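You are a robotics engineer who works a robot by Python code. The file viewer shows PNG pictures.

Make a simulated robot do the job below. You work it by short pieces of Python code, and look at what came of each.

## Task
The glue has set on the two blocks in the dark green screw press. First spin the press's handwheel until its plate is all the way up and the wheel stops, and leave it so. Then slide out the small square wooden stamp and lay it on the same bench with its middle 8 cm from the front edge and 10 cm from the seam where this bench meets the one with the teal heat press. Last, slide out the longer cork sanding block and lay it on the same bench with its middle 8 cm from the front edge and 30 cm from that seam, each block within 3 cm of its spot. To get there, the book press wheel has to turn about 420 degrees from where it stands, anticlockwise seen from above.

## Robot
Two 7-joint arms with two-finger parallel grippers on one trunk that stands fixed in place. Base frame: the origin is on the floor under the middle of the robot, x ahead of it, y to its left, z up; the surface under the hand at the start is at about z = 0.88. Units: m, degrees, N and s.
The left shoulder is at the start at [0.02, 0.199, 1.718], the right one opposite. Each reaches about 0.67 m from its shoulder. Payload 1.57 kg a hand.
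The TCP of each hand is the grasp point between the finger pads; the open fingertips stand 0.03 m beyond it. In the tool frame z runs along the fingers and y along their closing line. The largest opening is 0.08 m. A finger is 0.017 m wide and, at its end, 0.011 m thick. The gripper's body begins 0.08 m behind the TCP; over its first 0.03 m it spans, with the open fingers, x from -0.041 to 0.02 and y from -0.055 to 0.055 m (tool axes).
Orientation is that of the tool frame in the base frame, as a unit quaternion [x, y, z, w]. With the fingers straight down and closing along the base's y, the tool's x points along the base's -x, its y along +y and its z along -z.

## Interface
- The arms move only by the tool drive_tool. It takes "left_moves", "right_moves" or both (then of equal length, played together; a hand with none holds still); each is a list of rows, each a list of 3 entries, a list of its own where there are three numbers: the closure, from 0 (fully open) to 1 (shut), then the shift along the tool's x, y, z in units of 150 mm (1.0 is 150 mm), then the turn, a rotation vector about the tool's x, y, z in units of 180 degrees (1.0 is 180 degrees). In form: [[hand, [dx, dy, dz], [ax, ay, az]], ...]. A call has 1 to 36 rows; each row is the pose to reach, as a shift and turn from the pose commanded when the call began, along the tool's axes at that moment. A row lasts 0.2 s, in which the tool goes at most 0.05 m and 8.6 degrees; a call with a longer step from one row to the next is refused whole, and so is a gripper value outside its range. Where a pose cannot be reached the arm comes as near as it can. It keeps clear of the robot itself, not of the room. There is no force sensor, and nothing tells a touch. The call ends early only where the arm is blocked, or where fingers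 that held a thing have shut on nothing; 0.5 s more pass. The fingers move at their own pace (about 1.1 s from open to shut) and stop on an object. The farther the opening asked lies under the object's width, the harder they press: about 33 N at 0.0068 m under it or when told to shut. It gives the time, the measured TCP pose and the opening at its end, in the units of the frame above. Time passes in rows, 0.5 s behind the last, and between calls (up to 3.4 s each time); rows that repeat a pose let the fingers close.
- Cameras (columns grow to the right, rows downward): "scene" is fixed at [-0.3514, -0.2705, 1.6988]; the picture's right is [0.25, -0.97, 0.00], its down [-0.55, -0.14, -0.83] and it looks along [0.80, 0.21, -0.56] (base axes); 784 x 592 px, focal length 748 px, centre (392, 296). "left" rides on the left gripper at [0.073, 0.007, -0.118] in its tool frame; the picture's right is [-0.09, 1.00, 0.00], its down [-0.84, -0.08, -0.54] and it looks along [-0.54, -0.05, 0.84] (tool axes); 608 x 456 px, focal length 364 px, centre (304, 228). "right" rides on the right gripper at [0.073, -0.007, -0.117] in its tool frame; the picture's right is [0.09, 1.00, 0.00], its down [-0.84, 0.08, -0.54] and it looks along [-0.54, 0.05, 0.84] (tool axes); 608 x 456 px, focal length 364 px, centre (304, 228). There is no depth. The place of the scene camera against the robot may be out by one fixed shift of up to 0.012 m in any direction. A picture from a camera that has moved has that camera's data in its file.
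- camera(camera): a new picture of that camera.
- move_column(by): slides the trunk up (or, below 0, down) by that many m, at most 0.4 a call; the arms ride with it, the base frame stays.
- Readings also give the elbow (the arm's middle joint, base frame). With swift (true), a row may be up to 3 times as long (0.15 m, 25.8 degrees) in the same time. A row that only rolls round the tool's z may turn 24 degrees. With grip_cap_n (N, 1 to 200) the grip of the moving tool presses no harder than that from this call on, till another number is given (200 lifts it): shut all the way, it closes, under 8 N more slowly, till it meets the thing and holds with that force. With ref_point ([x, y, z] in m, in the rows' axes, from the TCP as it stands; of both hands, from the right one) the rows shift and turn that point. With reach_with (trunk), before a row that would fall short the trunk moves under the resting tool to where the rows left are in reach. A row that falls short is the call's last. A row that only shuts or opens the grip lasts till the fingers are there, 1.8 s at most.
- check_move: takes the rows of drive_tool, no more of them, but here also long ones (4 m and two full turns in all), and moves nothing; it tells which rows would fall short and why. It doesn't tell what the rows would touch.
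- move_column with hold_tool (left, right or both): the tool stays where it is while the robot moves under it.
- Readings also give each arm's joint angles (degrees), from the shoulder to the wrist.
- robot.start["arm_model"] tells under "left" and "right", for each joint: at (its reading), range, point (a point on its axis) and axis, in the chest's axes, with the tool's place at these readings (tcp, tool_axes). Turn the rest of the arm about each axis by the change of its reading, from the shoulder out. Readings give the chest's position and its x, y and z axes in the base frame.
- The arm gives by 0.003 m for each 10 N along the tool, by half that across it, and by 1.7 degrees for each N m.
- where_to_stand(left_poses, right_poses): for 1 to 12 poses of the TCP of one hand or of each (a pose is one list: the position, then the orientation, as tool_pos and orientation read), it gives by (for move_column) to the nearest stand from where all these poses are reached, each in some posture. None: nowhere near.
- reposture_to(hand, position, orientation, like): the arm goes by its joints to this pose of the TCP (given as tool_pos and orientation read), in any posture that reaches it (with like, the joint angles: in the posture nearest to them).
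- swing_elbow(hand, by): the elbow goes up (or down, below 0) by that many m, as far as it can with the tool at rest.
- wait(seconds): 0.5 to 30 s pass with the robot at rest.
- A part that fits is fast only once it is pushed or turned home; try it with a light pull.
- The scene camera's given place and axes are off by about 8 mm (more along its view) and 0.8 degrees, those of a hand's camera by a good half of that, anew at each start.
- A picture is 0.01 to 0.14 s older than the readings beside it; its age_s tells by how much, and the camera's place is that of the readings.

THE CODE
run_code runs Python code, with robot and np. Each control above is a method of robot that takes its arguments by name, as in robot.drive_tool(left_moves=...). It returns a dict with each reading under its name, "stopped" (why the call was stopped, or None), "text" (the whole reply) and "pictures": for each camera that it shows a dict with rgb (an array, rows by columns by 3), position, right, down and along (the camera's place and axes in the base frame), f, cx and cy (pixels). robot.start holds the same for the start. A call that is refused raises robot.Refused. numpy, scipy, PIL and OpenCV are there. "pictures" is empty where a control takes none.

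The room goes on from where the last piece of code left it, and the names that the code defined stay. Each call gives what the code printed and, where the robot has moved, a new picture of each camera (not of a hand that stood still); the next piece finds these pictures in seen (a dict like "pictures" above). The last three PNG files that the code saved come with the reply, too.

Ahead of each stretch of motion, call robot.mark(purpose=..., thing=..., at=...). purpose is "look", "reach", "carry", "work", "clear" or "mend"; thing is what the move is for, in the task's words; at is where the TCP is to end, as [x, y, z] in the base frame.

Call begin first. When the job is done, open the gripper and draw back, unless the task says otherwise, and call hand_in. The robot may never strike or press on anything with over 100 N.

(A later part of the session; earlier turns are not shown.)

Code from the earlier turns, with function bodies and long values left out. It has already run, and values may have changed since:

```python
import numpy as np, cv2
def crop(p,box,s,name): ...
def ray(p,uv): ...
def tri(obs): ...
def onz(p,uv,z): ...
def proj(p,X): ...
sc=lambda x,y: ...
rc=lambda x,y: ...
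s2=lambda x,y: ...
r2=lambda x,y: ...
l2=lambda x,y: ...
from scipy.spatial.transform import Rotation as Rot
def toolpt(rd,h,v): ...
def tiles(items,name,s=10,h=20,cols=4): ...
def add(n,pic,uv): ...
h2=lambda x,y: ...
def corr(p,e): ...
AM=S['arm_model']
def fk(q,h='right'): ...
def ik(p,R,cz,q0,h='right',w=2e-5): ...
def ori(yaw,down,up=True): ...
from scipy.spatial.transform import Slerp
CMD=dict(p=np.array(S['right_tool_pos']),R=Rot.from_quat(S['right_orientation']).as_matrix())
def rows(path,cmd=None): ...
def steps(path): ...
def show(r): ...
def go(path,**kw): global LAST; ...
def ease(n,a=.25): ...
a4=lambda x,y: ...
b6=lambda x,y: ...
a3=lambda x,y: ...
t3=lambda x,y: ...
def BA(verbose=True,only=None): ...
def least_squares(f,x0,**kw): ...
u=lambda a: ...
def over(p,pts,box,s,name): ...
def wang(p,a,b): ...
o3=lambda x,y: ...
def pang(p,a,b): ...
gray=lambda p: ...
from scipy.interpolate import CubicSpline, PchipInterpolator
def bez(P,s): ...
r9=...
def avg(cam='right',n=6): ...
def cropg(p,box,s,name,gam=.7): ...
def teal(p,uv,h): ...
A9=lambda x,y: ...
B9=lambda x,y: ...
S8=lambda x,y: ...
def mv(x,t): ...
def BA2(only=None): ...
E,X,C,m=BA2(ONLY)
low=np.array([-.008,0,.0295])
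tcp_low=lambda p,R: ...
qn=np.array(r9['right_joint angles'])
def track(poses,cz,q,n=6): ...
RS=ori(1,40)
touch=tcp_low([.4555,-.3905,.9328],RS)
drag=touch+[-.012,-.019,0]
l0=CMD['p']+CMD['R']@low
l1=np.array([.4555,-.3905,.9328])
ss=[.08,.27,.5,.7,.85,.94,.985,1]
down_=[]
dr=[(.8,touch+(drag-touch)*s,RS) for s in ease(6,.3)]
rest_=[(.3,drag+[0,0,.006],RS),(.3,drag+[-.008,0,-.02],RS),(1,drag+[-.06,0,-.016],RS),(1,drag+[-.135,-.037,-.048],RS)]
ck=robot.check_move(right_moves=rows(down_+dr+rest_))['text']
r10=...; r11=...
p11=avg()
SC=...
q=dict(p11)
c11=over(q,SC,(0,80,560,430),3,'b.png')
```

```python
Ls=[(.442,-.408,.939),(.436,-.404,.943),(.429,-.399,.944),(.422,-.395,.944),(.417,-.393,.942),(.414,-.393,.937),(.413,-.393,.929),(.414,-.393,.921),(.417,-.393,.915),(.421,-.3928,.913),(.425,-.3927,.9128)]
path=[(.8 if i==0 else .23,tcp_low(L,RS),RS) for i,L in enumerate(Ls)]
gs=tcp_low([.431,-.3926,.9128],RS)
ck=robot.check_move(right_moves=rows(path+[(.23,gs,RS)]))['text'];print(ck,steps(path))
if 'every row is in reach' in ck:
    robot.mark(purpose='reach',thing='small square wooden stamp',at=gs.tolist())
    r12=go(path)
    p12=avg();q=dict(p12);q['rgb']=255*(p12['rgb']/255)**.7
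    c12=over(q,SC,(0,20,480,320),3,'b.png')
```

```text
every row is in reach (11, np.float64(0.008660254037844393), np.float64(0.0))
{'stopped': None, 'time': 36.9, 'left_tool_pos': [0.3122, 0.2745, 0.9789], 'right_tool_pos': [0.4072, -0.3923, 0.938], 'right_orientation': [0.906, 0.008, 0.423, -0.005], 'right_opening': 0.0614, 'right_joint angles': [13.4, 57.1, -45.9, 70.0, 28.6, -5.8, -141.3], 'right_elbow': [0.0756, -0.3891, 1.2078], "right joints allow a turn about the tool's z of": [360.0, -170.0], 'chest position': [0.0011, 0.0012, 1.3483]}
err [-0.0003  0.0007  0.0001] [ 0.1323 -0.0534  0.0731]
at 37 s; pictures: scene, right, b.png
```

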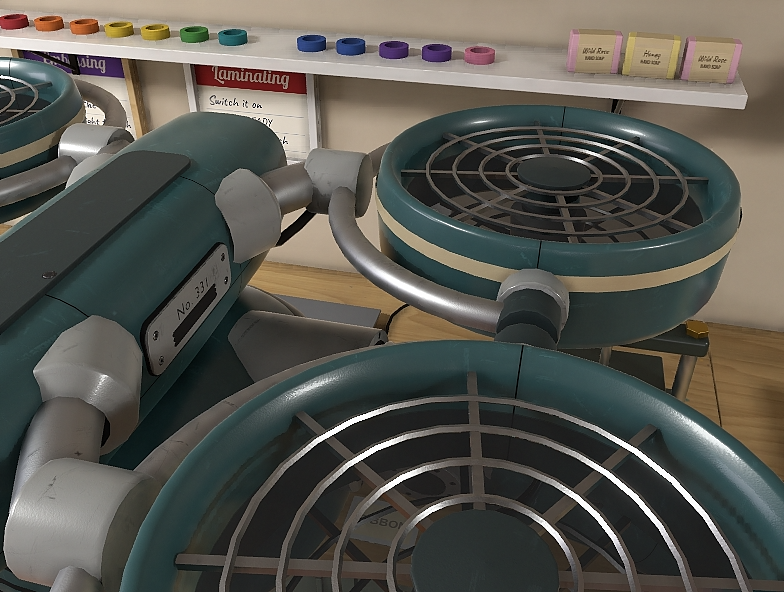

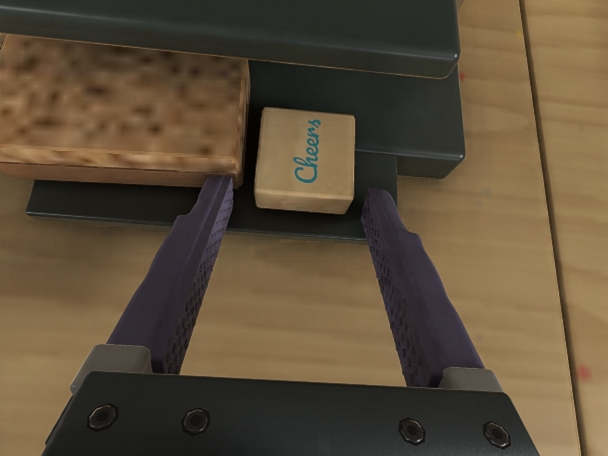

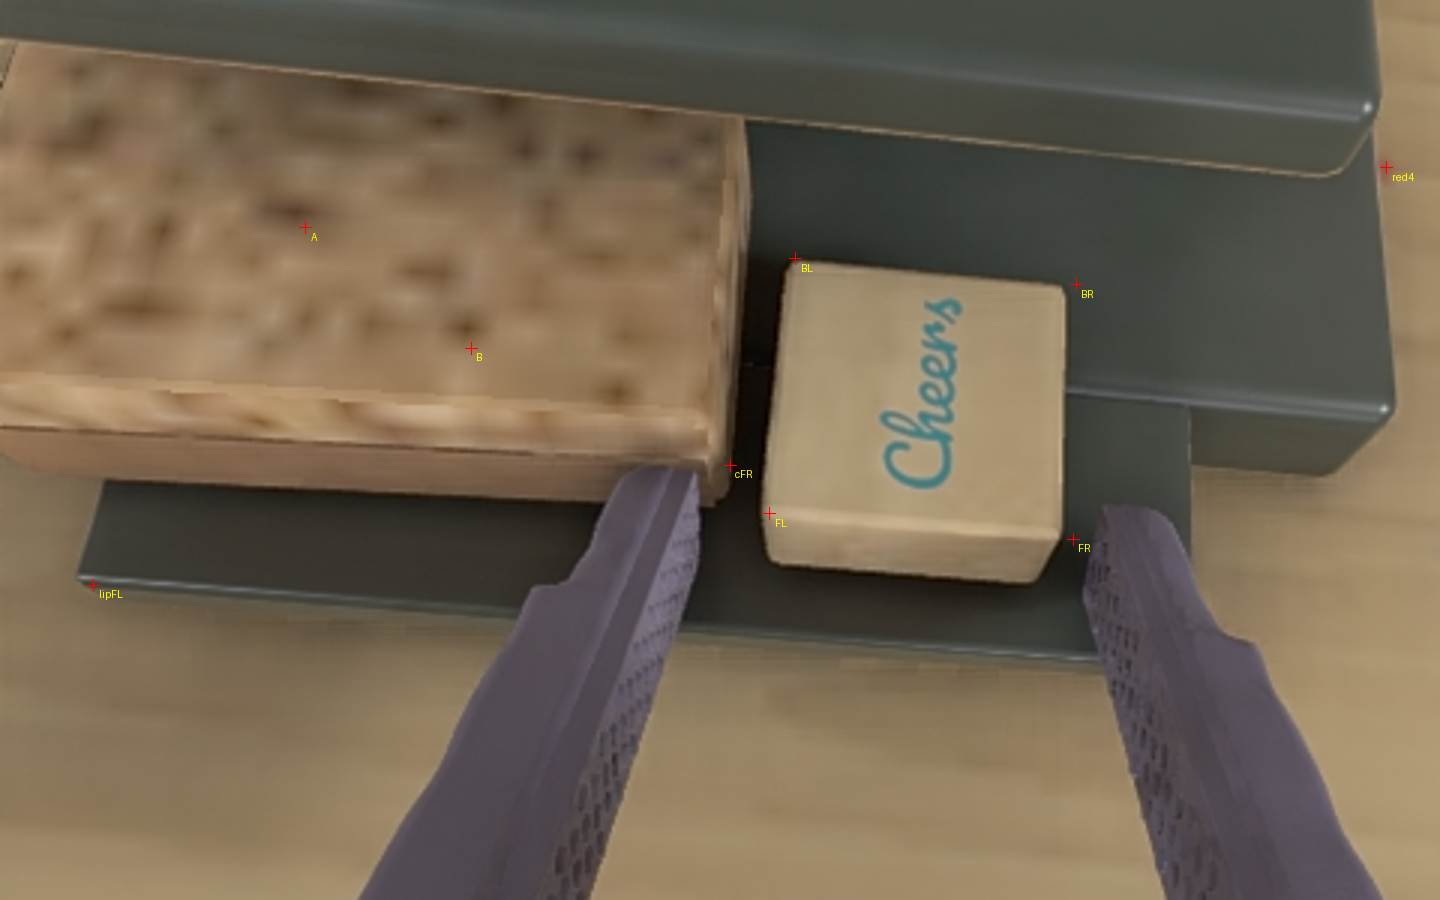

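```python
for uv in [(336,41),(700,83)]: print('edge',onz(C['r0'],h2(*uv),.88),onz(C['r0'],h2(*uv),.85))
for uv in [(0,33),(300,1)]: print('edge l2',onz(C['l2'],h2(*uv),.878))
gs=tcp_low([.4315,-.3919,.9128],RS)
p0=CMD['p'].copy()
adv=[(.23,p0+(gs-p0)*.55,RS),(.23,gs,RS),(1,gs,RS)]
put=gs+[-.134,-.057,-.0283]
way=np.array([[0,0,0],[-.02,0,.002],[-.05,-.004,.003],[-.08,-.018,.002],[-.11,-.04,-.006],[-.129,-.054,-.017],[-.134,-.057,-.0283]])
def along(way,ss):
    d=np.r_[0,np.cumsum(np.linalg.norm(np.diff(way[:,:3],axis=0),axis=1))];return PchipInterpolator(d/d[-1],way)(ss)
carry=[(1,gs+w,RS) for w in along(way,ease(16,.35))]
ck=robot.check_move(right_moves=rows(adv+carry))['text'];print(ck,steps(adv+carry))
if 'every row is in reach' in ck:
    r13=go(adv,grip_cap_n=20)
    p13=robot.camera(camera='right')['pictures']['right'];crop(p13,(0,0,608,456),1,'a.png')
    if r13['stopped'] is None and .040<r13['right_opening']<.048:
        robot.mark(purpose='carry',thing='small square wooden stamp',at=put.tolist())
        r14=go(carry)
```

```text
edge [ 0.2327 -0.5484  0.88  ] [ 0.2351 -0.5577  0.85  ]
edge [ 0.2338 -0.2803  0.88  ] [ 0.2363 -0.2764  0.85  ]
edge l2 [0.2316 0.1173 0.878 ]
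edge l2 [0.232  0.1984 0.878 ]
every row is in reach (19, np.float64(0.015630870049062034), np.float64(0.0))
{'stopped': None, 'time': 38.8, 'left_tool_pos': [0.3121, 0.2746, 0.9789], 'right_tool_pos': [0.413, -0.3922, 0.9385], 'right_orientation': [0.906, 0.008, 0.423, -0.006], 'right_opening': 0.0429, 'right_joint angles': [16.9, 56.4, -49.5, 67.7, 29.9, -5.1, -141.3], 'right_elbow': [0.0772, -0.3868, 1.2114], "right joints allow a turn about the tool's z of": [360.0, -170.0], 'chest position': [0.001, 0.0012, 1.3483]}
err [-0.001   0.      0.0006] [ 0.2362 -0.0525  0.1215]
{'stopped': None, 'time': 42.4, 'left_tool_pos': [0.3121, 0.2746, 0.9789], 'right_tool_pos': [0.2787, -0.4486, 0.9092], 'right_orientation': [0.906, 0.008, 0.423, -0.006], 'right_opening': 0.0432, 'right_joint angles': [-24.1, 58.2, -17.6, 69.9, 15.1, 13.1, -135.6], 'right_elbow': [-0.0096, -0.3976, 1.2196], "right joints allow a turn about the tool's z of": [340.0, -90.0], 'chest position': [0.001, 0.0012, 1.3483]}
err [-0.0013  0.0006 -0.0004] [ 0.2362 -0.0525  0.1215]
at 42 s; pictures: scene, right, a.png
```

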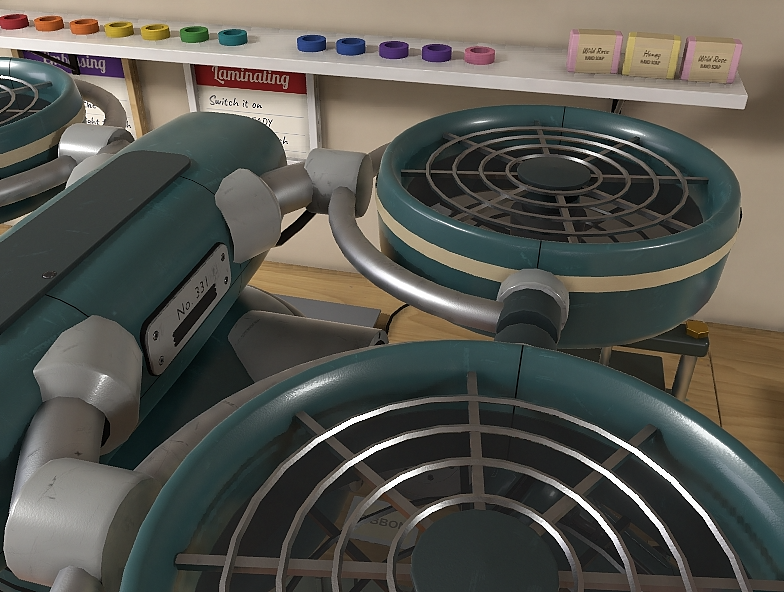

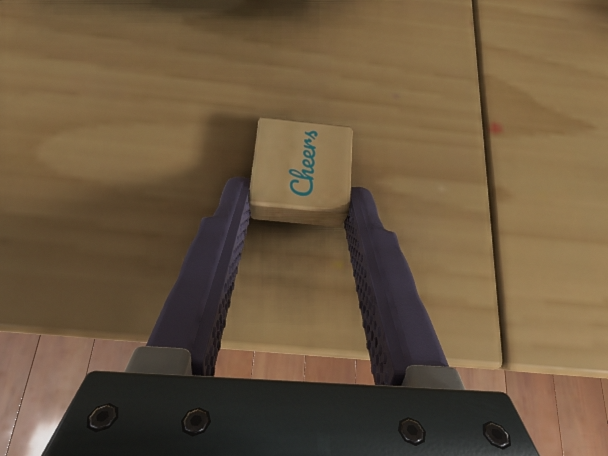

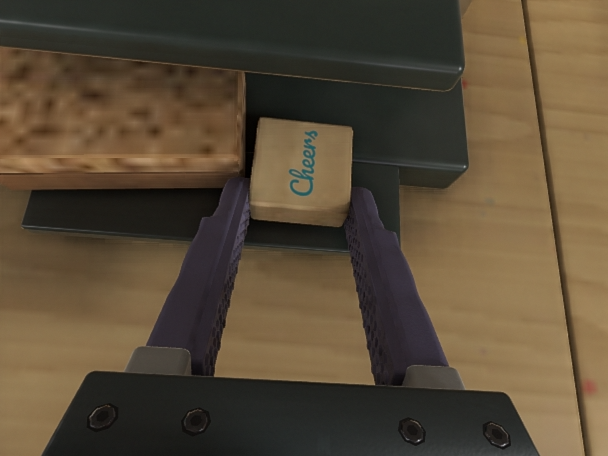

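```python
p14=avg();c14=corr(p14,E['right']);c13=corr(p13,E['right'])
st=np.array([onz(c14,uv,.905) for uv in ((258,118),(353,127),(349,210),(250,201))]);print(st,st.mean(0))
print('edge',[onz(c14,uv,.878) for uv in ((0,330),(300,354),(607,377))])
print('seam',[onz(c14,uv,.88) for uv in ((475,0),(503,365))],'red3',onz(c14,(496,128),.88),X['Tred3'])
print('bottom',[onz(c14,uv,.881) for uv in ((253,219),(343,226))])
cropg(p13,(0,20,300,260),5,'a.png');cropg(p14,(180,90,400,300),5,'b.png')
```

```text
[[ 0.335  -0.423   0.905 ]
 [ 0.3358 -0.4674  0.905 ]
 [ 0.2941 -0.4671  0.905 ]
 [ 0.2938 -0.4243  0.905 ]] [ 0.3147 -0.4455  0.905 ]
edge [array([ 0.2332, -0.3212,  0.878 ]), array([ 0.2329, -0.4523,  0.878 ]), array([ 0.2333, -0.5978,  0.878 ])]
seam [array([ 0.4564, -0.5479,  0.88  ]), array([ 0.2351, -0.5461,  0.88  ])] red3 [ 0.362  -0.5537  0.88  ] [ 0.3616 -0.5548  0.8804]
bottom [array([ 0.2938, -0.4241,  0.881 ]), array([ 0.2946, -0.4688,  0.881 ])]
at 42 s; pictures: a.png, b.png
```

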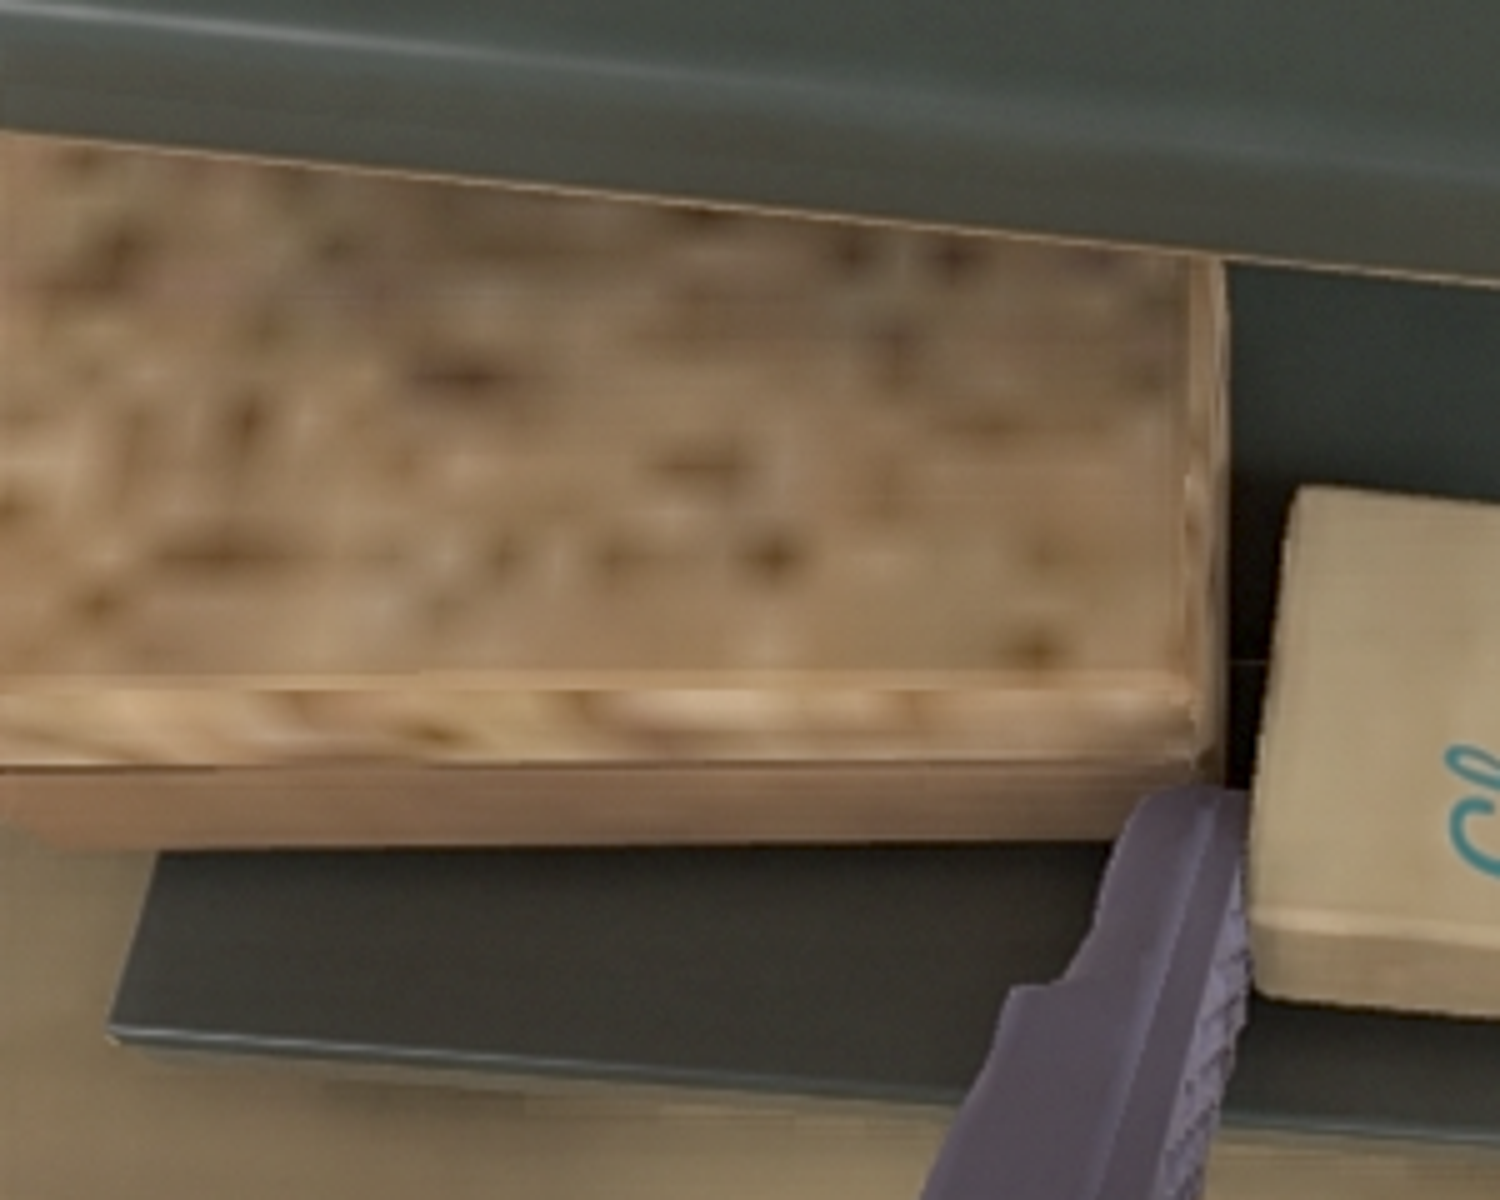

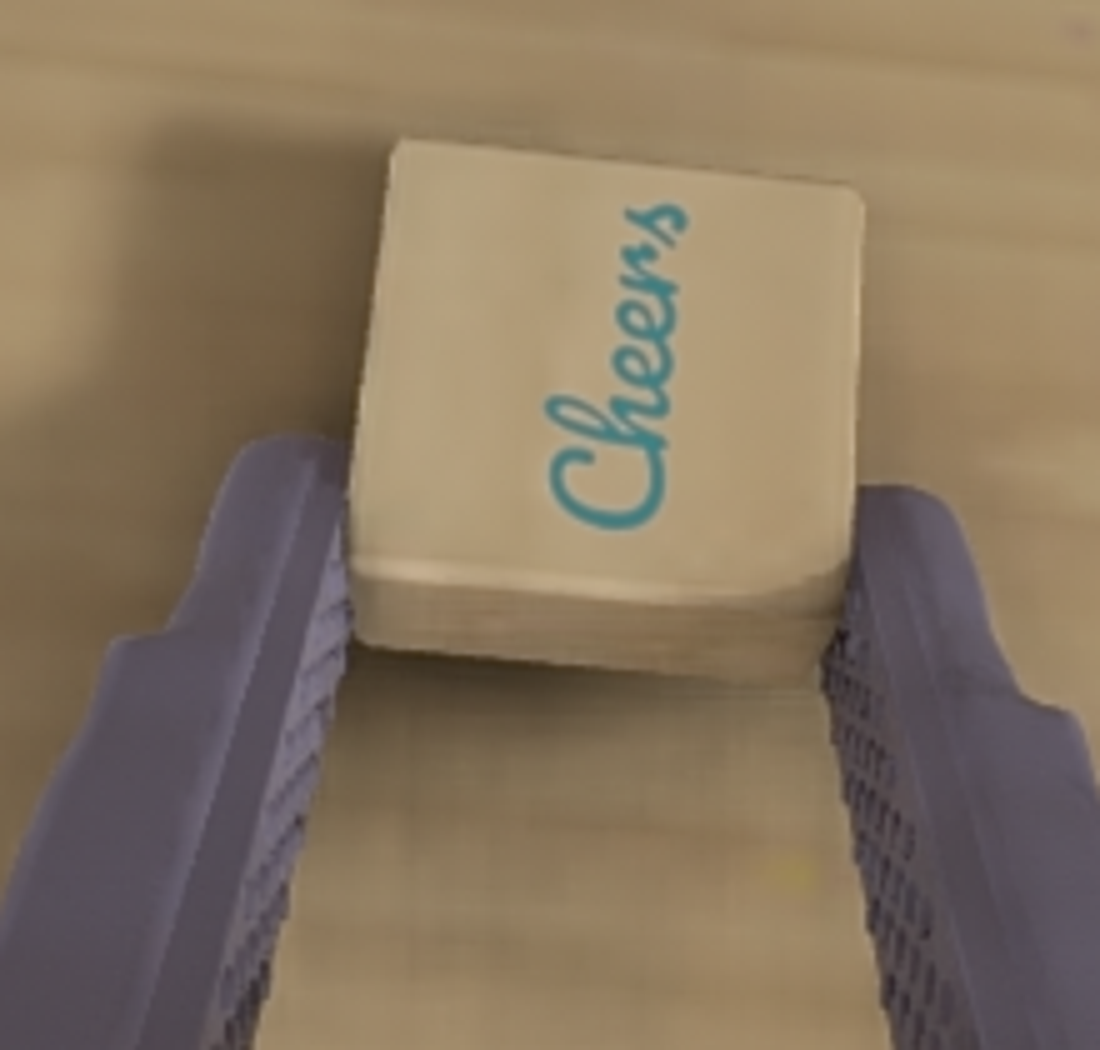

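```python
A13=lambda x,y:(x/5,20+y/5)
new=np.array([onz(c13,A13(*uv),.9385) for uv in ((468,375),(773,554),(2,507),(225,552),(703,465))])
old=np.array([mv(X['cork'+n],m[4:7]) for n in 'ABCDE'])
def fit2(old,new):
    a=old[:,:2]-old[:,:2].mean(0);b=new[:,:2]-new[:,:2].mean(0)
    z=((b[:,0]+1j*b[:,1])*(a[:,0]-1j*a[:,1])).sum()/(a**2).sum();th=np.angle(z)
    R=np.array([[np.cos(th),-np.sin(th)],[np.sin(th),np.cos(th)]])
    return np.degrees(th),abs(z),lambda p:new[:,:2].mean(0)+R@(np.array(p)[:2]-old[:,:2].mean(0))
th,scl,T=fit2(old,new);CK=T([.4607,-.3085]);print(new,th,scl,CK)
e=[onz(c13,A13(*uv),.908) for uv in ((165,852),(1100,840))];print(e,np.degrees(np.arctan2(*(e[1]-e[0])[1::-1])))
print('lipFL',onz(c13,A13(108,1028),.908))
# cork width from the first pictures
print('back',onz(C['r2'],b6(211,187),.9365),onz(C['s0'],S8(128,88),.9375),onz(C['r0'],rc(852,353),.9375),'front',onz(C['s0'],S8(90,425),.908),onz(C['s0'],S8(697,538),.908))
print('p11 back bottom',onz(c11,(180+253/6,120+150/6),.908),'front bottom',onz(c11,(180+160/6,120+760/6),.908))
```

```text
[[ 0.4684 -0.2967  0.9385]
 [ 0.4541 -0.3256  0.9385]
 [ 0.4508 -0.2631  0.9385]
 [ 0.4488 -0.2817  0.9385]
 [ 0.462  -0.3181  0.9385]] 5.784741039772173 1.0082984635280288 [ 0.4683 -0.3062]
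[array([ 0.4327, -0.2629,  0.908 ]), array([ 0.4436, -0.3505,  0.908 ])] -82.901168974989
lipFL [ 0.4149 -0.2629  0.908 ]
back [ 0.4904 -0.2437  0.9365] [ 0.4904 -0.2443  0.9375] [ 0.4903 -0.2432  0.9375] front [ 0.4334 -0.2466  0.908 ] [ 0.4329 -0.3529  0.908 ]
p11 back bottom [ 0.4947 -0.3605  0.908 ] front bottom [ 0.4321 -0.3612  0.908 ]
at 42 s; pictures: none, as the robot has not moved
```

```python
for up in (.12,.15,.17):
    print(up,robot.check_move(left_moves=[[0,[0,0,-up/.15*s],[0,0,0]] for s in (.25,.5,.75,1)])['text'])
    q=np.array(AM['left']['at'])
    for s in np.linspace(0,1,6): q,e=ik([.3125,.274,.979],np.diag([-1.,1,-1]),1.3485-up*s,q,h='left')
    print(q.round(0),e,fk(q,'left')[2][3])
tipc=np.array([0,0,.0295]);tcp_tip=lambda p,R:np.array(p)-R@tipc
def pose(p,yaw,dn_): R=ori(yaw,dn_);return tcp_tip(p,R),R
qn=np.array(r14['right_joint angles'])
o=track([pose((.295,-.449,.94),0,40),pose((.38,-.29,.985),-50,39)],(1.3485,1.3485),qn);print(o)
for cz in (1.22,1.2,1.18):
    o2=track([pose((.38,-.29,.985),-50,39)],(1.3485,cz),o[-1][0])
    o3=track([pose((.45,-.235,.97),-72,38),pose((.46,-.245,.925),-77,38),pose((.4657,-.287,.9195),-81,38),pose((.37,-.26,.9225),-81,38),pose((.311,-.229,.8915),-81,38),pose((.305,-.19,.94),-81,38)],(cz,cz),o2[-1][0])
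    print(cz,o2);[print('   ',x) for x in o3]
```

```text
0.12 every row is in reach
[  36.   51.  -27.  111.   65. -113.   36.] 9.745077912466885e-07 [ 0.1314  0.3781 -0.1156]
0.15 every row is in reach
[  43.   54.  -31.  112.   71. -115.   40.] 3.9241896169479434e-06 [ 0.1398  0.3847 -0.0951]
0.17 every row is in reach
[  50.   56.  -35.  112.   76. -115.   42.] 6.443420448923542e-06 [ 0.1443  0.39   -0.0771]
[(array([ -45.,   63.,    3.,   88.,   19.,    5., -136.]), np.float64(0.0)), (array([  -1.,   -1.,  -11.,  104.,  -45.,  -77., -120.]), np.float64(0.0))]
1.22 [(array([  12.,   -4.,  -11.,  125.,  -45., -101., -143.]), np.float64(0.0))]
    (array([  40.,  -17.,  -11.,   68.,  -60., -102., -107.]), np.float64(0.0))
    (array([ 47., -17.,  -7.,  44., -58., -95., -91.]), np.float64(0.0))
    (array([ 52., -12.,  -4.,  36., -56., -91., -87.]), np.float64(0.0))
    (array([  23.,  -15.,  -13.,   85.,  -64., -106., -103.]), np.float64(0.0))
    (array([   8.,  -17.,  -20.,   93.,  -68., -108.,  -97.]), np.float64(0.0))
    (array([  10.,  -23.,  -26.,   97.,  -76., -115., -103.]), np.float64(0.0044))
1.2 [(array([  15.,   -4.,  -11.,  127.,  -46., -105., -147.]), np.float64(0.0))]
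    (array([  42.,  -18.,  -11.,   70.,  -60., -105., -110.]), np.float64(0.0))
    (array([ 47., -17.,  -7.,  50., -59., -98., -95.]), np.float64(0.0))
    (array([ 51., -12.,  -4.,  43., -57., -95., -92.]), np.float64(0.0))
    (array([  24.,  -15.,  -13.,   88.,  -65., -109., -107.]), np.float64(0.0))
    (array([   9.,  -17.,  -21.,   97.,  -69., -111., -102.]), np.float64(0.0))
    (array([  10.,  -23.,  -27.,  101.,  -78., -115., -108.]), np.float64(0.0122))
1.18 [(array([  19.,   -5.,  -11.,  128.,  -47., -109., -150.]), np.float64(0.0))]
    (array([  44.,  -18.,  -11.,   72.,  -60., -107., -113.]), np.float64(0.0))
    (array([  48.,  -17.,   -8.,   54.,  -59., -101.,  -99.]), np.float64(0.0))
    (array([ 51., -12.,  -4.,  47., -57., -98., -96.]), np.float64(0.0))
    (array([  26.,  -15.,  -14.,   91.,  -66., -112., -111.]), np.float64(0.0))
    (array([  11.,  -17.,  -22.,  100.,  -71., -114., -106.]), np.float64(0.0))
    (array([  10.,  -23.,  -28.,  105.,  -80., -115., -112.]), np.float64(0.0199))
at 42 s; pictures: scene
```

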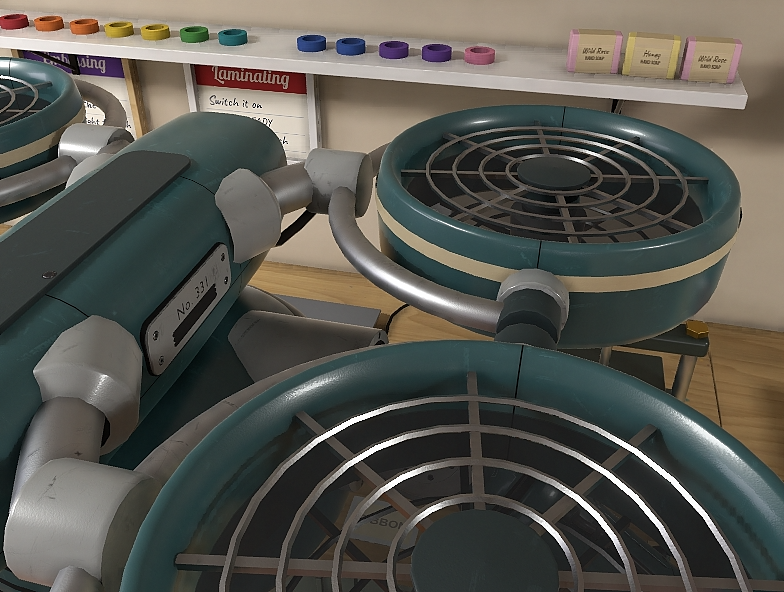

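```python
p0=CMD['p']+[0,0,-.0007]
rel=[(1,p0,RS),(.2,p0,RS)]
t0=p0+RS@tipc;t1=np.array([.39,-.275,.985])
ss=ease(16,.25);mvs=[]
for s in ss:
    k=np.clip((s-.2)/.8,0,1);k=k*k*(3-2*k)*.6+k*.4
    mvs.append((.2*(1-min(1,2*s)),*pose(bez([t0,t0+[-.012,0,.075],t1+[-.05,-.08,0],t1],s),1-53*k,40-2*k)))
print(steps(rel+mvs));print(np.array([np.r_[p+R@tipc,np.degrees(np.arctan2(R[1,2],R[0,2]))] for g,p,R in mvs]))
ck=robot.check_move(right_moves=rows(rel+mvs))['text'];print(ck)
GC,RC=pose((.4657,-.287,.9195),-81,38)
if 'every row is in reach' in ck and steps(rel+mvs)[2]<8.5:
    robot.mark(purpose='clear',thing='small square wooden stamp',at=p0.tolist())
    r15=go(rel)
    if r15['right_opening']>.058:
        robot.mark(purpose='reach',thing='cork sanding block',at=GC.tolist())
        r16=go(mvs)
        if r16['stopped'] is None:
            r17=robot.move_column(by=-.13,hold_tool='both');print(r17['text'])
```

```text
(18, np.float64(0.025933960646809116), np.float64(7.1447777555391365))
[[  0.3023  -0.4488   0.8923   1.    ]
 [  0.3015  -0.4483   0.899    1.    ]
 [  0.3008  -0.4464   0.9096   1.    ]
 [  0.3015  -0.4415   0.923    1.    ]
 [  0.3042  -0.4329   0.9364  -0.6821]
 [  0.3088  -0.4215   0.9479  -4.8889]
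 [  0.3152  -0.4077   0.9576 -10.4759]
 [  0.3231  -0.3919   0.9656 -17.0117]
 [  0.3322  -0.3744   0.972  -24.0652]
 [  0.3425  -0.3556   0.977  -31.2049]
 [  0.3536  -0.3359   0.9807 -37.9995]
 [  0.3653  -0.3157   0.9832 -44.0178]
 [  0.376   -0.2978   0.9844 -48.3079]
 [  0.3838  -0.2851   0.9849 -50.646 ]
 [  0.3884  -0.2775   0.985  -51.7079]
 [  0.39    -0.275    0.985  -52.    ]]
every row is in reach
{'stopped': None, 'time': 43.3, 'left_tool_pos': [0.3121, 0.2746, 0.9788], 'right_tool_pos': [0.28, -0.4489, 0.9089], 'right_orientation': [0.906, 0.008, 0.423, -0.006], 'right_opening': 0.0638, 'right_joint angles': [-23.7, 58.0, -17.8, 69.5, 15.0, 13.2, -135.6], 'right_elbow': [-0.0113, -0.3967, 1.2167], "right joints allow a turn about the tool's z of": [340.0, -90.0], 'chest position': [0.001, 0.0012, 1.3483]}
err [-0.      0.0003  0.    ] [ 0.2362 -0.0525  0.1215]
{'stopped': None, 'time': 46.9, 'left_tool_pos': [0.312, 0.2744, 0.9786], 'right_tool_pos': [0.3756, -0.2576, 1.0055], 'right_orientation': [0.809, -0.393, 0.393, 0.193], 'right_opening': 0.0796, 'right_joint angles': [2.0, -9.3, -8.2, 98.7, -53.6, -74.2, -119.8], 'right_elbow': [0.0542, -0.1545, 1.1128], "right joints allow a turn about the tool's z of": [10.0, -150.0], 'chest position': [0.0001, -0.0006, 1.3485]}
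err [-0.0001 -0.0009  0.0023] [-0.0511  0.2054  0.0862]
time: 49.2
left_tool_pos: [0.3126, 0.2739, 0.9788]
left_orientation: [0.0, 1.0, 0.0, -0.001]
left_opening: 0.08
left_joint angles: [34.9, 51.2, -27.5, 110.7, 64.0, -112.2, 36.2]
left_elbow: [0.1293, 0.3764, 1.1143]
right_tool_pos: [0.3752, -0.2557, 1.0047]
right_orientation: [0.809, -0.393, 0.394, 0.191]
right_opening: 0.0796
right_joint angles: [10.8, -13.0, -9.4, 118.3, -54.1, -92.9, -141.8]
right_elbow: [0.0879, -0.1408, 1.0108]
right hand out of reach, approached as far as the arm can: row 1
trunk travel left (down, up): [-0.609, 0.631]
chest position: [-0.0009, 0.0003, 1.2331]
chest axes: [[1.0, 0.0, 0.0], [0.0, 1.0, 0.0], [0.0, 0.0, 1.0]]
at 49 s; pictures: scene, right
```

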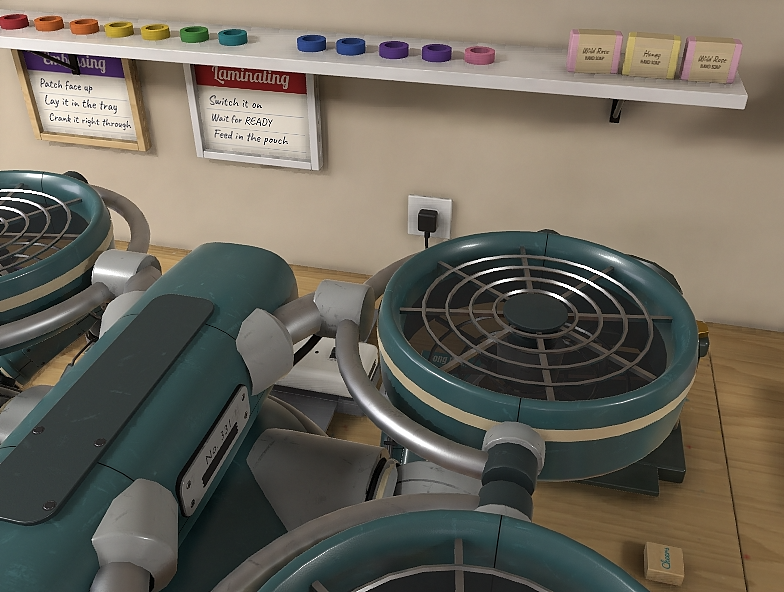

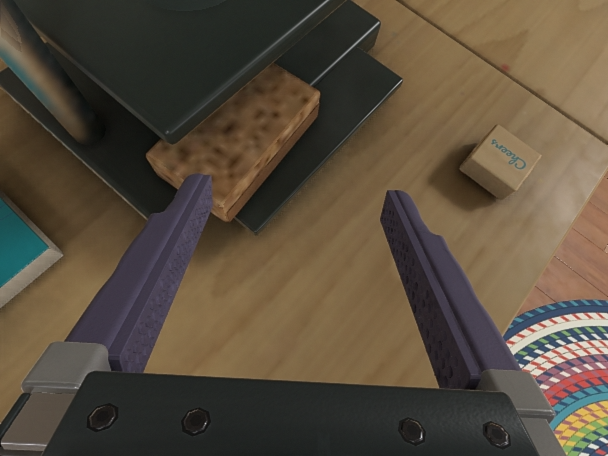

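```python
CMD.update(p=np.array(r17['right_tool_pos']),R=ori(-52,38))
p17=avg();q=dict(p17);q['rgb']=255*(p17['rgb']/255)**.7
def corkpts(c,yaw,z=.9385):
    a=u(yaw);b=u(yaw+90);c=np.r_[c,z]
    return {n:c+a*.055*i+b*.03*j for n,i,j in (('FL',-1,-1),('BL',-1,1),('FR',1,-1),('BR',1,1))}
c17=over(q,corkpts(CK,-83)|dict(zip('ABCDE',new))|{'plFL':[.469,-.259,.973],'plb':[.469,-.259,.959],'lip':[.4135,-.2635,.908]},(100,20,420,260),4,'a.png')
for yaw,dn_ in ((-81,38),(-79,38),(-77,38),(-75,38),(-79,35)):
  for yp in (yaw,-65):
    ps=[pose((.435,-.245,.975),yaw+12,dn_),pose((.458,-.238,.945),yaw+6,dn_),pose((.461,-.25,.922),yaw+3,dn_),pose((.4657,-.287,.9195),yaw,dn_),pose((.37,-.26,.9225),(yaw+yp)/2,dn_),pose((.311,-.229,.8915),yp,dn_),pose((.311,-.229,.96),yp,dn_)]
    print(yaw,dn_,yp,robot.check_move(right_moves=rows([(0,p,R) for p,R in ps]))['text'])
```

```text
-81 38 -81 right hand would fall short: row 7 (row 7: the arm would meet the robot's body; short by 0.033 m and 0.0 degrees; another posture of the arm reaches the last pose; with reach_with the robot looks for a place from which the rows are in reach)
-81 38 -65 every row is in reach
-79 38 -79 right hand would fall short: row 7 (row 7: the arm would meet the robot's body; short by 0.024 m and 0.0 degrees; another posture of the arm reaches the last pose; with reach_with the robot looks for a place from which the rows are in reach)
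-79 38 -65 every row is in reach
-77 38 -77 right hand would fall short: row 7 (row 7: the arm would meet the robot's body; short by 0.014 m and 0.0 degrees; another posture of the arm reaches the last pose; with reach_with the robot looks for a place from which the rows are in reach)
-77 38 -65 every row is in reach
-75 38 -75 right hand would fall short: row 7 (row 7: the arm would meet the robot's body; short by 0.009 m and 0.0 degrees; another posture of the arm reaches the last pose; with reach_with the robot looks for a place from which the rows are in reach)
-75 38 -65 every row is in reach
-79 35 -79 right hand would fall short: row 7 (row 7: the arm would meet the robot's body; short by 0.019 m and 0.0 degrees; another posture of the arm reaches the last pose; with reach_with the robot looks for a place from which the rows are in reach)
-79 35 -65 every row is in reach
at 49 s; pictures: scene, a.png
```

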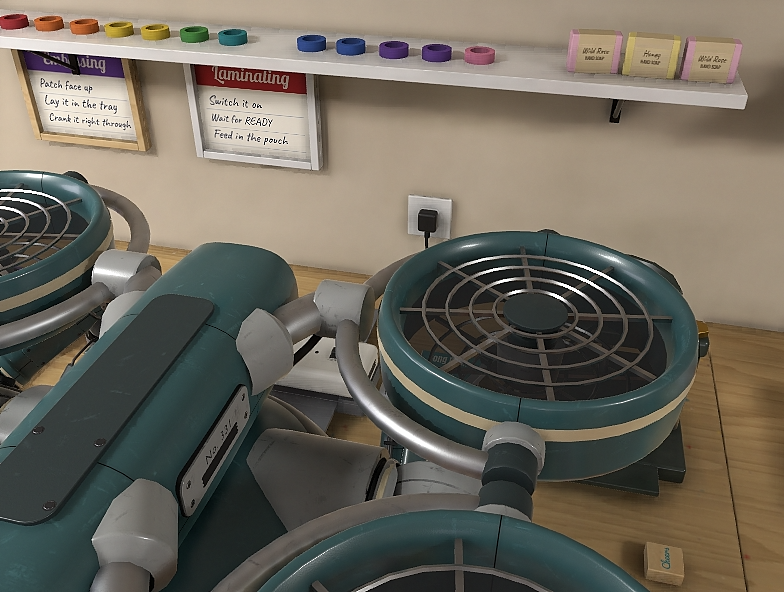

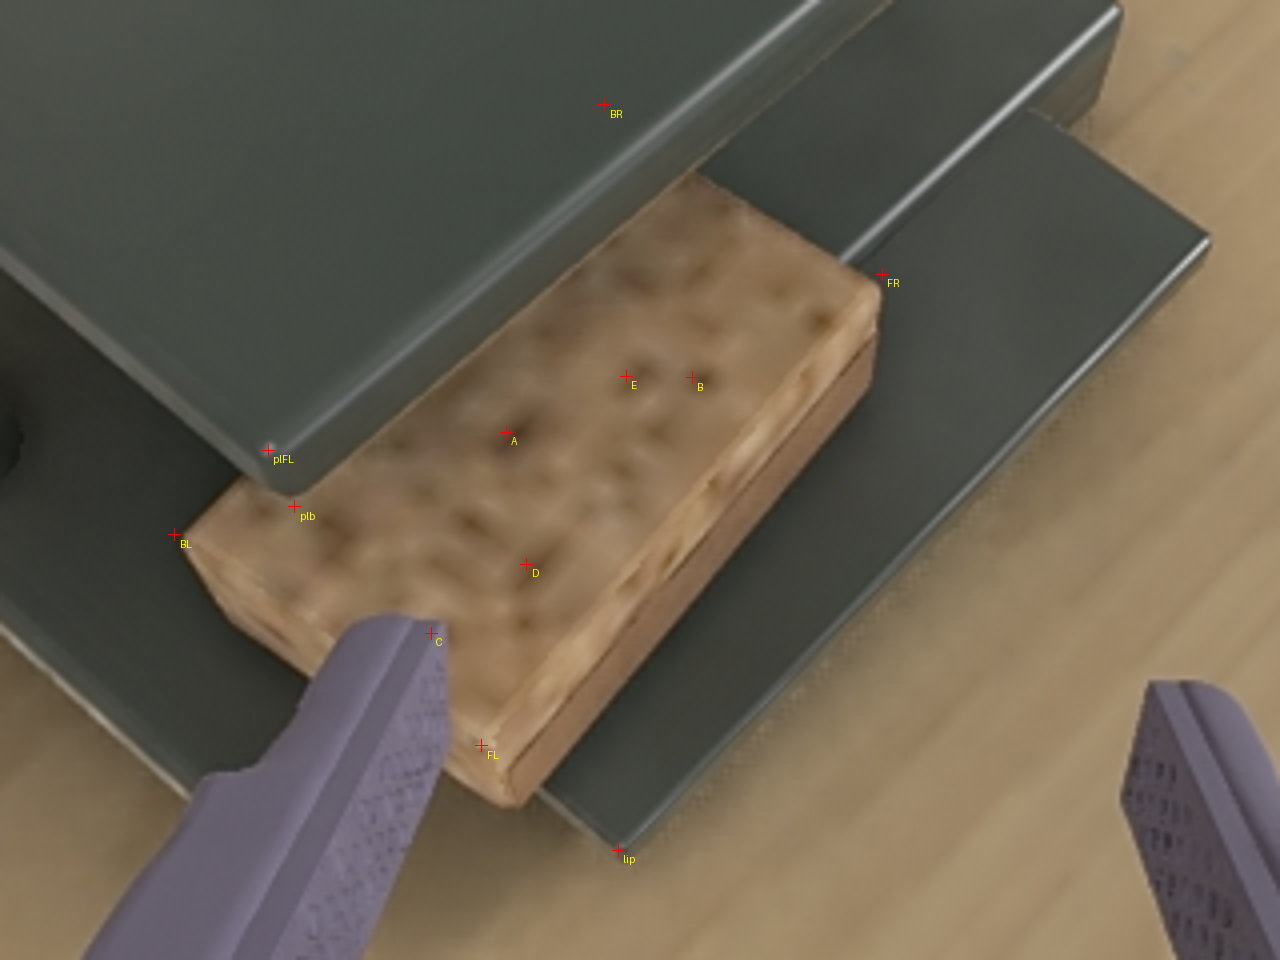

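```python
CK=np.array([.467,-.3066])
def grid(xs,ys,zs): return np.array(np.meshgrid(xs,ys,zs)).reshape(3,-1).T
L=np.linspace
HP=np.vstack([grid(L(-.0085,.0085,5),s*L(.04,.051,4),L(0,.03,11)) for s in(1,-1)]+[grid(L(-.0095,.0095,5),s*L(.04,.057,5),L(-.08,0,27)) for s in(1,-1)]+[grid(L(-.041,.02,5),L(-.062,.062,9),L(-.15,-.08,6)),grid(L(.05,.105,4),L(-.03,.02,4),L(-.16,-.105,4))])
def dbox(P,c,h,yaw):
    Q=Rot.from_euler('z',-yaw,degrees=True).apply(P-c);d=np.abs(Q)-h
    return (np.linalg.norm(np.maximum(d,0),axis=1)+np.minimum(d.max(1),0)).min()
def clear(p,R):
    P=p+HP@R.T
    return np.array([dbox(P,[.553,-.352,.966],[.084,.094,.008],1),dbox(P,np.r_[CK,.9235],[.055,.03,.015],-83),dbox(P,[.551,-.24,1],[.012,.012,.1],0),dbox(P,[.525,-.352,.894],[.112,.13,.0145],1),dbox(P,[.553,-.352,1.075],[.022,.13,.022],1),dbox(P,[.553,-.352,1.165],[.085,.085,.035],0)])
a=u(-83);tg=np.r_[CK,.920]-.019*a
t0=CMD['p']+CMD['R']@tipc
way=np.array([np.r_[t0,-52],[.42,-.250,.977,-62],[.448,-.239,.960,-72],[.459,-.243,.940,-78],np.r_[(tg-.03*a)[:2],.925,-80.5],np.r_[tg,-82]])
W=along(way,ease(16,.3))
app=[(0,*pose(w[:3],w[3],38)) for w in W]
for w,(g,p,R) in zip(W,app): print(w,clear(p,R))
print(steps(app),robot.check_move(right_moves=rows(app))['text'])
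```

```text
[  0.3905  -0.273    0.9864 -52.3193] [0.0402 0.0438 0.1047 0.0709 0.1115 0.0909]
[  0.3936  -0.2699   0.9858 -53.2906] [0.038  0.0432 0.1011 0.0703 0.1081 0.0892]
[  0.3988  -0.2651   0.9846 -54.9523] [0.0347 0.0428 0.0952 0.0691 0.1027 0.0865]
[  0.4062  -0.259    0.9823 -57.3638] [0.0314 0.0425 0.0868 0.0668 0.0956 0.0833]
[  0.4159  -0.2523   0.9787 -60.5982] [0.0282 0.0414 0.0759 0.0632 0.0877 0.0801]
[  0.4267  -0.2465   0.974  -64.2633] [0.0262 0.0393 0.0639 0.0585 0.0806 0.0777]
[  0.4384  -0.2413   0.9677 -68.2159] [0.0276 0.0359 0.0512 0.0522 0.0756 0.0763]
[  0.4481  -0.239    0.9599 -72.0479] [0.0271 0.0277 0.0406 0.0444 0.0738 0.0743]
[  0.4557  -0.2406   0.9486 -75.8504] [0.0229 0.0172 0.0325 0.0331 0.0638 0.0722]
[  0.4595  -0.2445   0.937  -78.5626] [0.0223 0.0098 0.0284 0.0215 0.0542 0.071 ]
[  0.4606  -0.2544   0.9268 -80.152 ] [0.0231 0.0096 0.0252 0.0113 0.0477 0.0672]
[  0.4619  -0.265    0.9229 -81.0647] [0.0192 0.0096 0.0235 0.0074 0.0437 0.0612]
[  0.4631  -0.2743   0.921  -81.6237] [0.0137 0.0095 0.0221 0.0055 0.0421 0.0561]
[  0.464   -0.2816   0.9202 -81.8929] [0.0097 0.0095 0.0215 0.0047 0.0412 0.0525]
[  0.4645  -0.2862   0.92   -81.9835] [0.007  0.0094 0.0215 0.0045 0.0406 0.0503]
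[  0.4647  -0.2877   0.92   -82.    ] [0.006  0.0094 0.0216 0.0045 0.0404 0.0492]
(16, np.float64(0.01568753589583289), np.float64(3.952565130934324)) every row is in reach
at 49 s; pictures: scene
```

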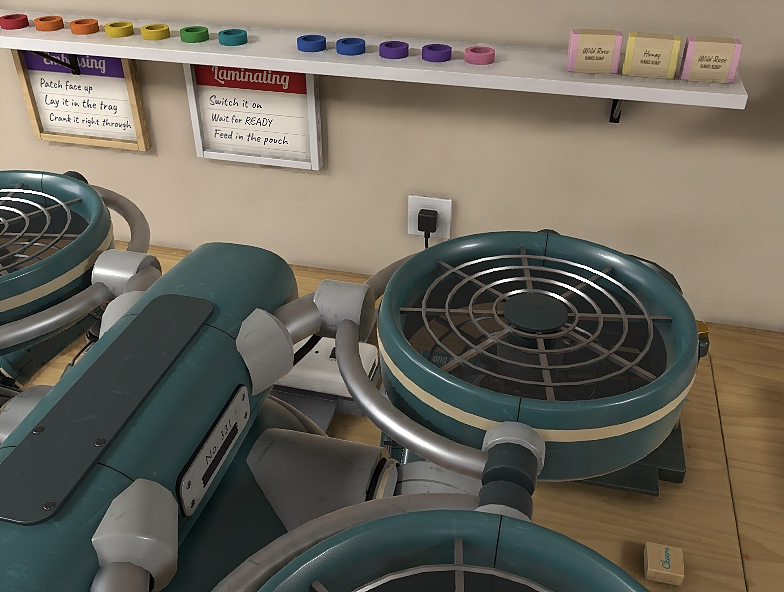

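```python
sm=ease(16,.3)[9]
W=along(way,sm*ease(10,.3))
r18=go([(0,*pose(w[:3],w[3],38)) for w in W])
p18=avg();q=dict(p18);q['rgb']=255*(p18['rgb']/255)**.7
c18=over(q,corkpts(CK,-83)|{'plFL':[.469,-.259,.973],'plb':[.469,-.259,.959],'lip':[.4135,-.2635,.908]},(100,0,500,280),3,'a.png')
```

```text
{'stopped': None, 'time': 51.6, 'left_tool_pos': [0.3137, 0.2736, 0.9794], 'right_tool_pos': [0.4567, -0.2213, 0.9566], 'right_orientation': [0.696, -0.569, 0.338, 0.278], 'right_opening': 0.0796, 'right_joint angles': [50.3, -17.4, -4.6, 38.6, -59.2, -94.4, -87.6], 'right_elbow': [0.2104, -0.1239, 1.108], "right joints allow a turn about the tool's z of": [110.0, -90.0], 'chest position': [-0.0008, 0.0003, 1.2334]}
err [0.0018 0.0004 0.0014] [ 0.0571  0.1479 -0.0365]
at 52 s; pictures: scene, right, a.png
```

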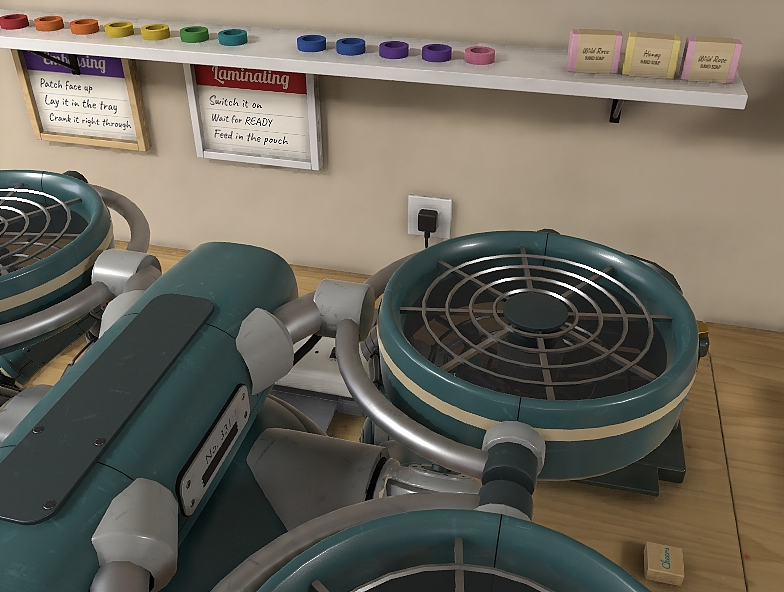

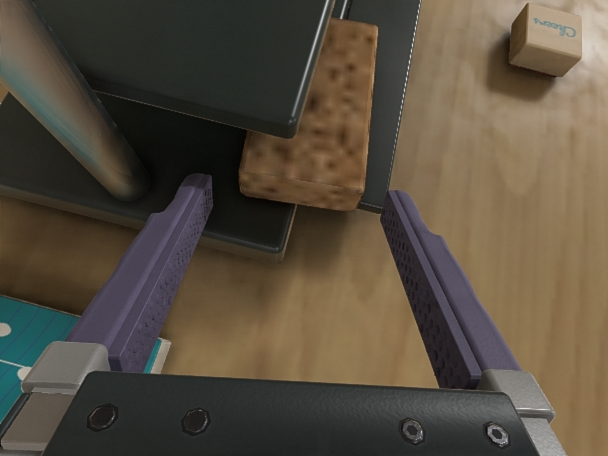

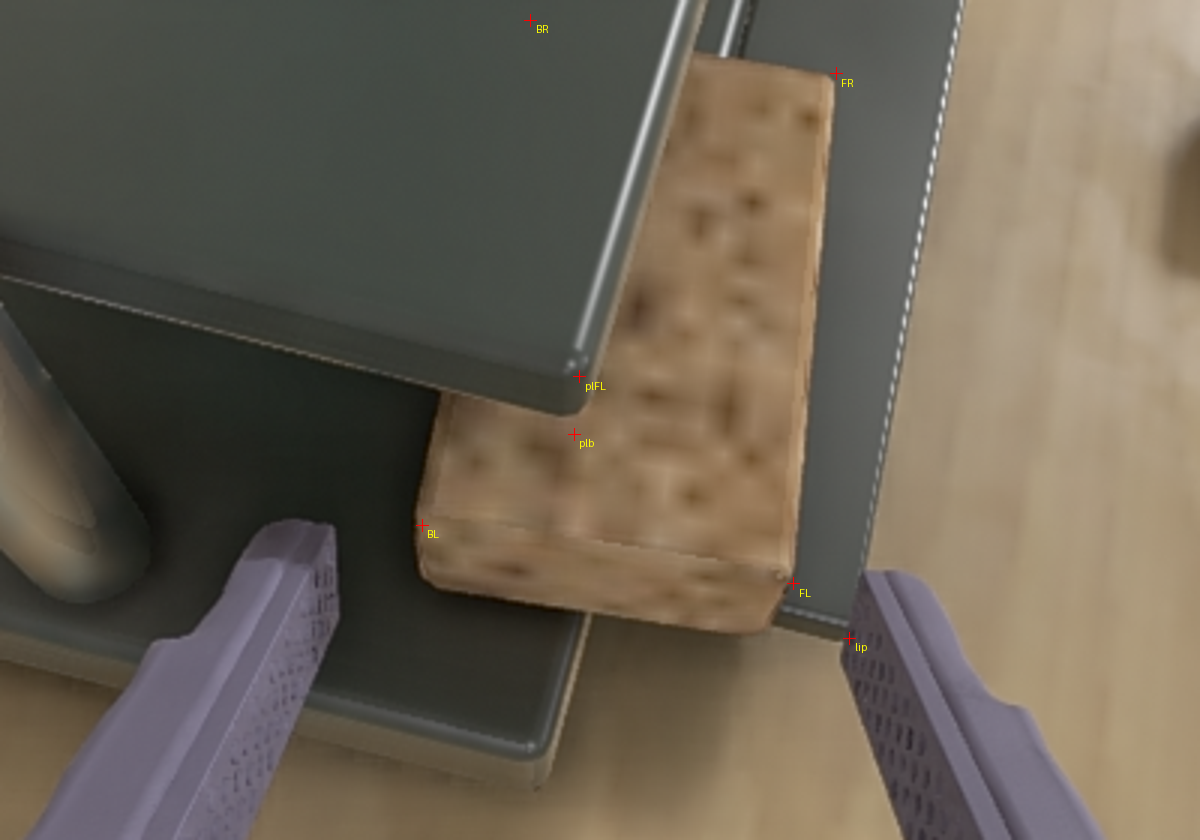

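```python
CMD['p']=CMD['p']+[.001,.0004,.001]
W=along(way,sm+(1-sm)*ease(7,.3))
ins=[(0,*pose(w[:3],w[3],38)) for w in W];GC,RC=ins[-1][1:];ins.append((1,GC,RC))
D=np.array([.313,-.2475])-CK
cw=np.array([[0,0,0],[-.02,.004,.002],[-.06,.02,.003],[-.105,.04,.003],[-.135,.052,-.005],[D[0]+.004,D[1]-.0015,-.017],[D[0],D[1],-.0288]])
carry=[(1,GC+w,RC) for w in along(cw,ease(17,.35))]
ck=robot.check_move(right_moves=rows(ins+carry))['text'];print(ck,steps(ins+carry))
if 'every row is in reach' in ck:
    r19=go(ins,grip_cap_n=20)
    p19=robot.camera(camera='right')['pictures']['right'];crop(p19,(0,0,608,456),1,'a.png')
    if r19['stopped'] is None and .054<r19['right_opening']<.066:
        robot.mark(purpose='carry',thing='cork sanding block',at=carry[-1][1].tolist())
        r20=go(carry)
```

```text
every row is in reach (25, np.float64(0.016369418772260034), np.float64(0.8600880242208299))
{'stopped': None, 'time': 54.9, 'left_tool_pos': [0.3137, 0.2735, 0.9793], 'right_tool_pos': [0.4614, -0.2653, 0.9366], 'right_orientation': [0.679, -0.59, 0.33, 0.287], 'right_opening': 0.0614, 'right_joint angles': [56.4, -12.0, -1.9, 24.0, -56.8, -87.5, -80.6], 'right_elbow': [0.2285, -0.1477, 1.1259], "right joints allow a turn about the tool's z of": [250.0, -100.0], 'chest position': [-0.0009, 0.0003, 1.2333]}
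err [-0.     -0.0006 -0.0016] [0.1383 0.0395 0.014 ]
{'stopped': None, 'time': 58.6, 'left_tool_pos': [0.3135, 0.2736, 0.9793], 'right_tool_pos': [0.3056, -0.2073, 0.9077], 'right_orientation': [0.679, -0.59, 0.33, 0.287], 'right_opening': 0.0614, 'right_joint angles': [9.4, -13.0, -23.4, 90.0, -62.3, -110.5, -91.6], 'right_elbow': [0.0801, -0.1351, 1.0115], "right joints allow a turn about the tool's z of": [0.0, -80.0], 'chest position': [-0.001, 0.0003, 1.2335]}
err [-0.0018 -0.0017 -0.0017] [0.1383 0.0395 0.014 ]
at 59 s; pictures: scene, right, a.png
```

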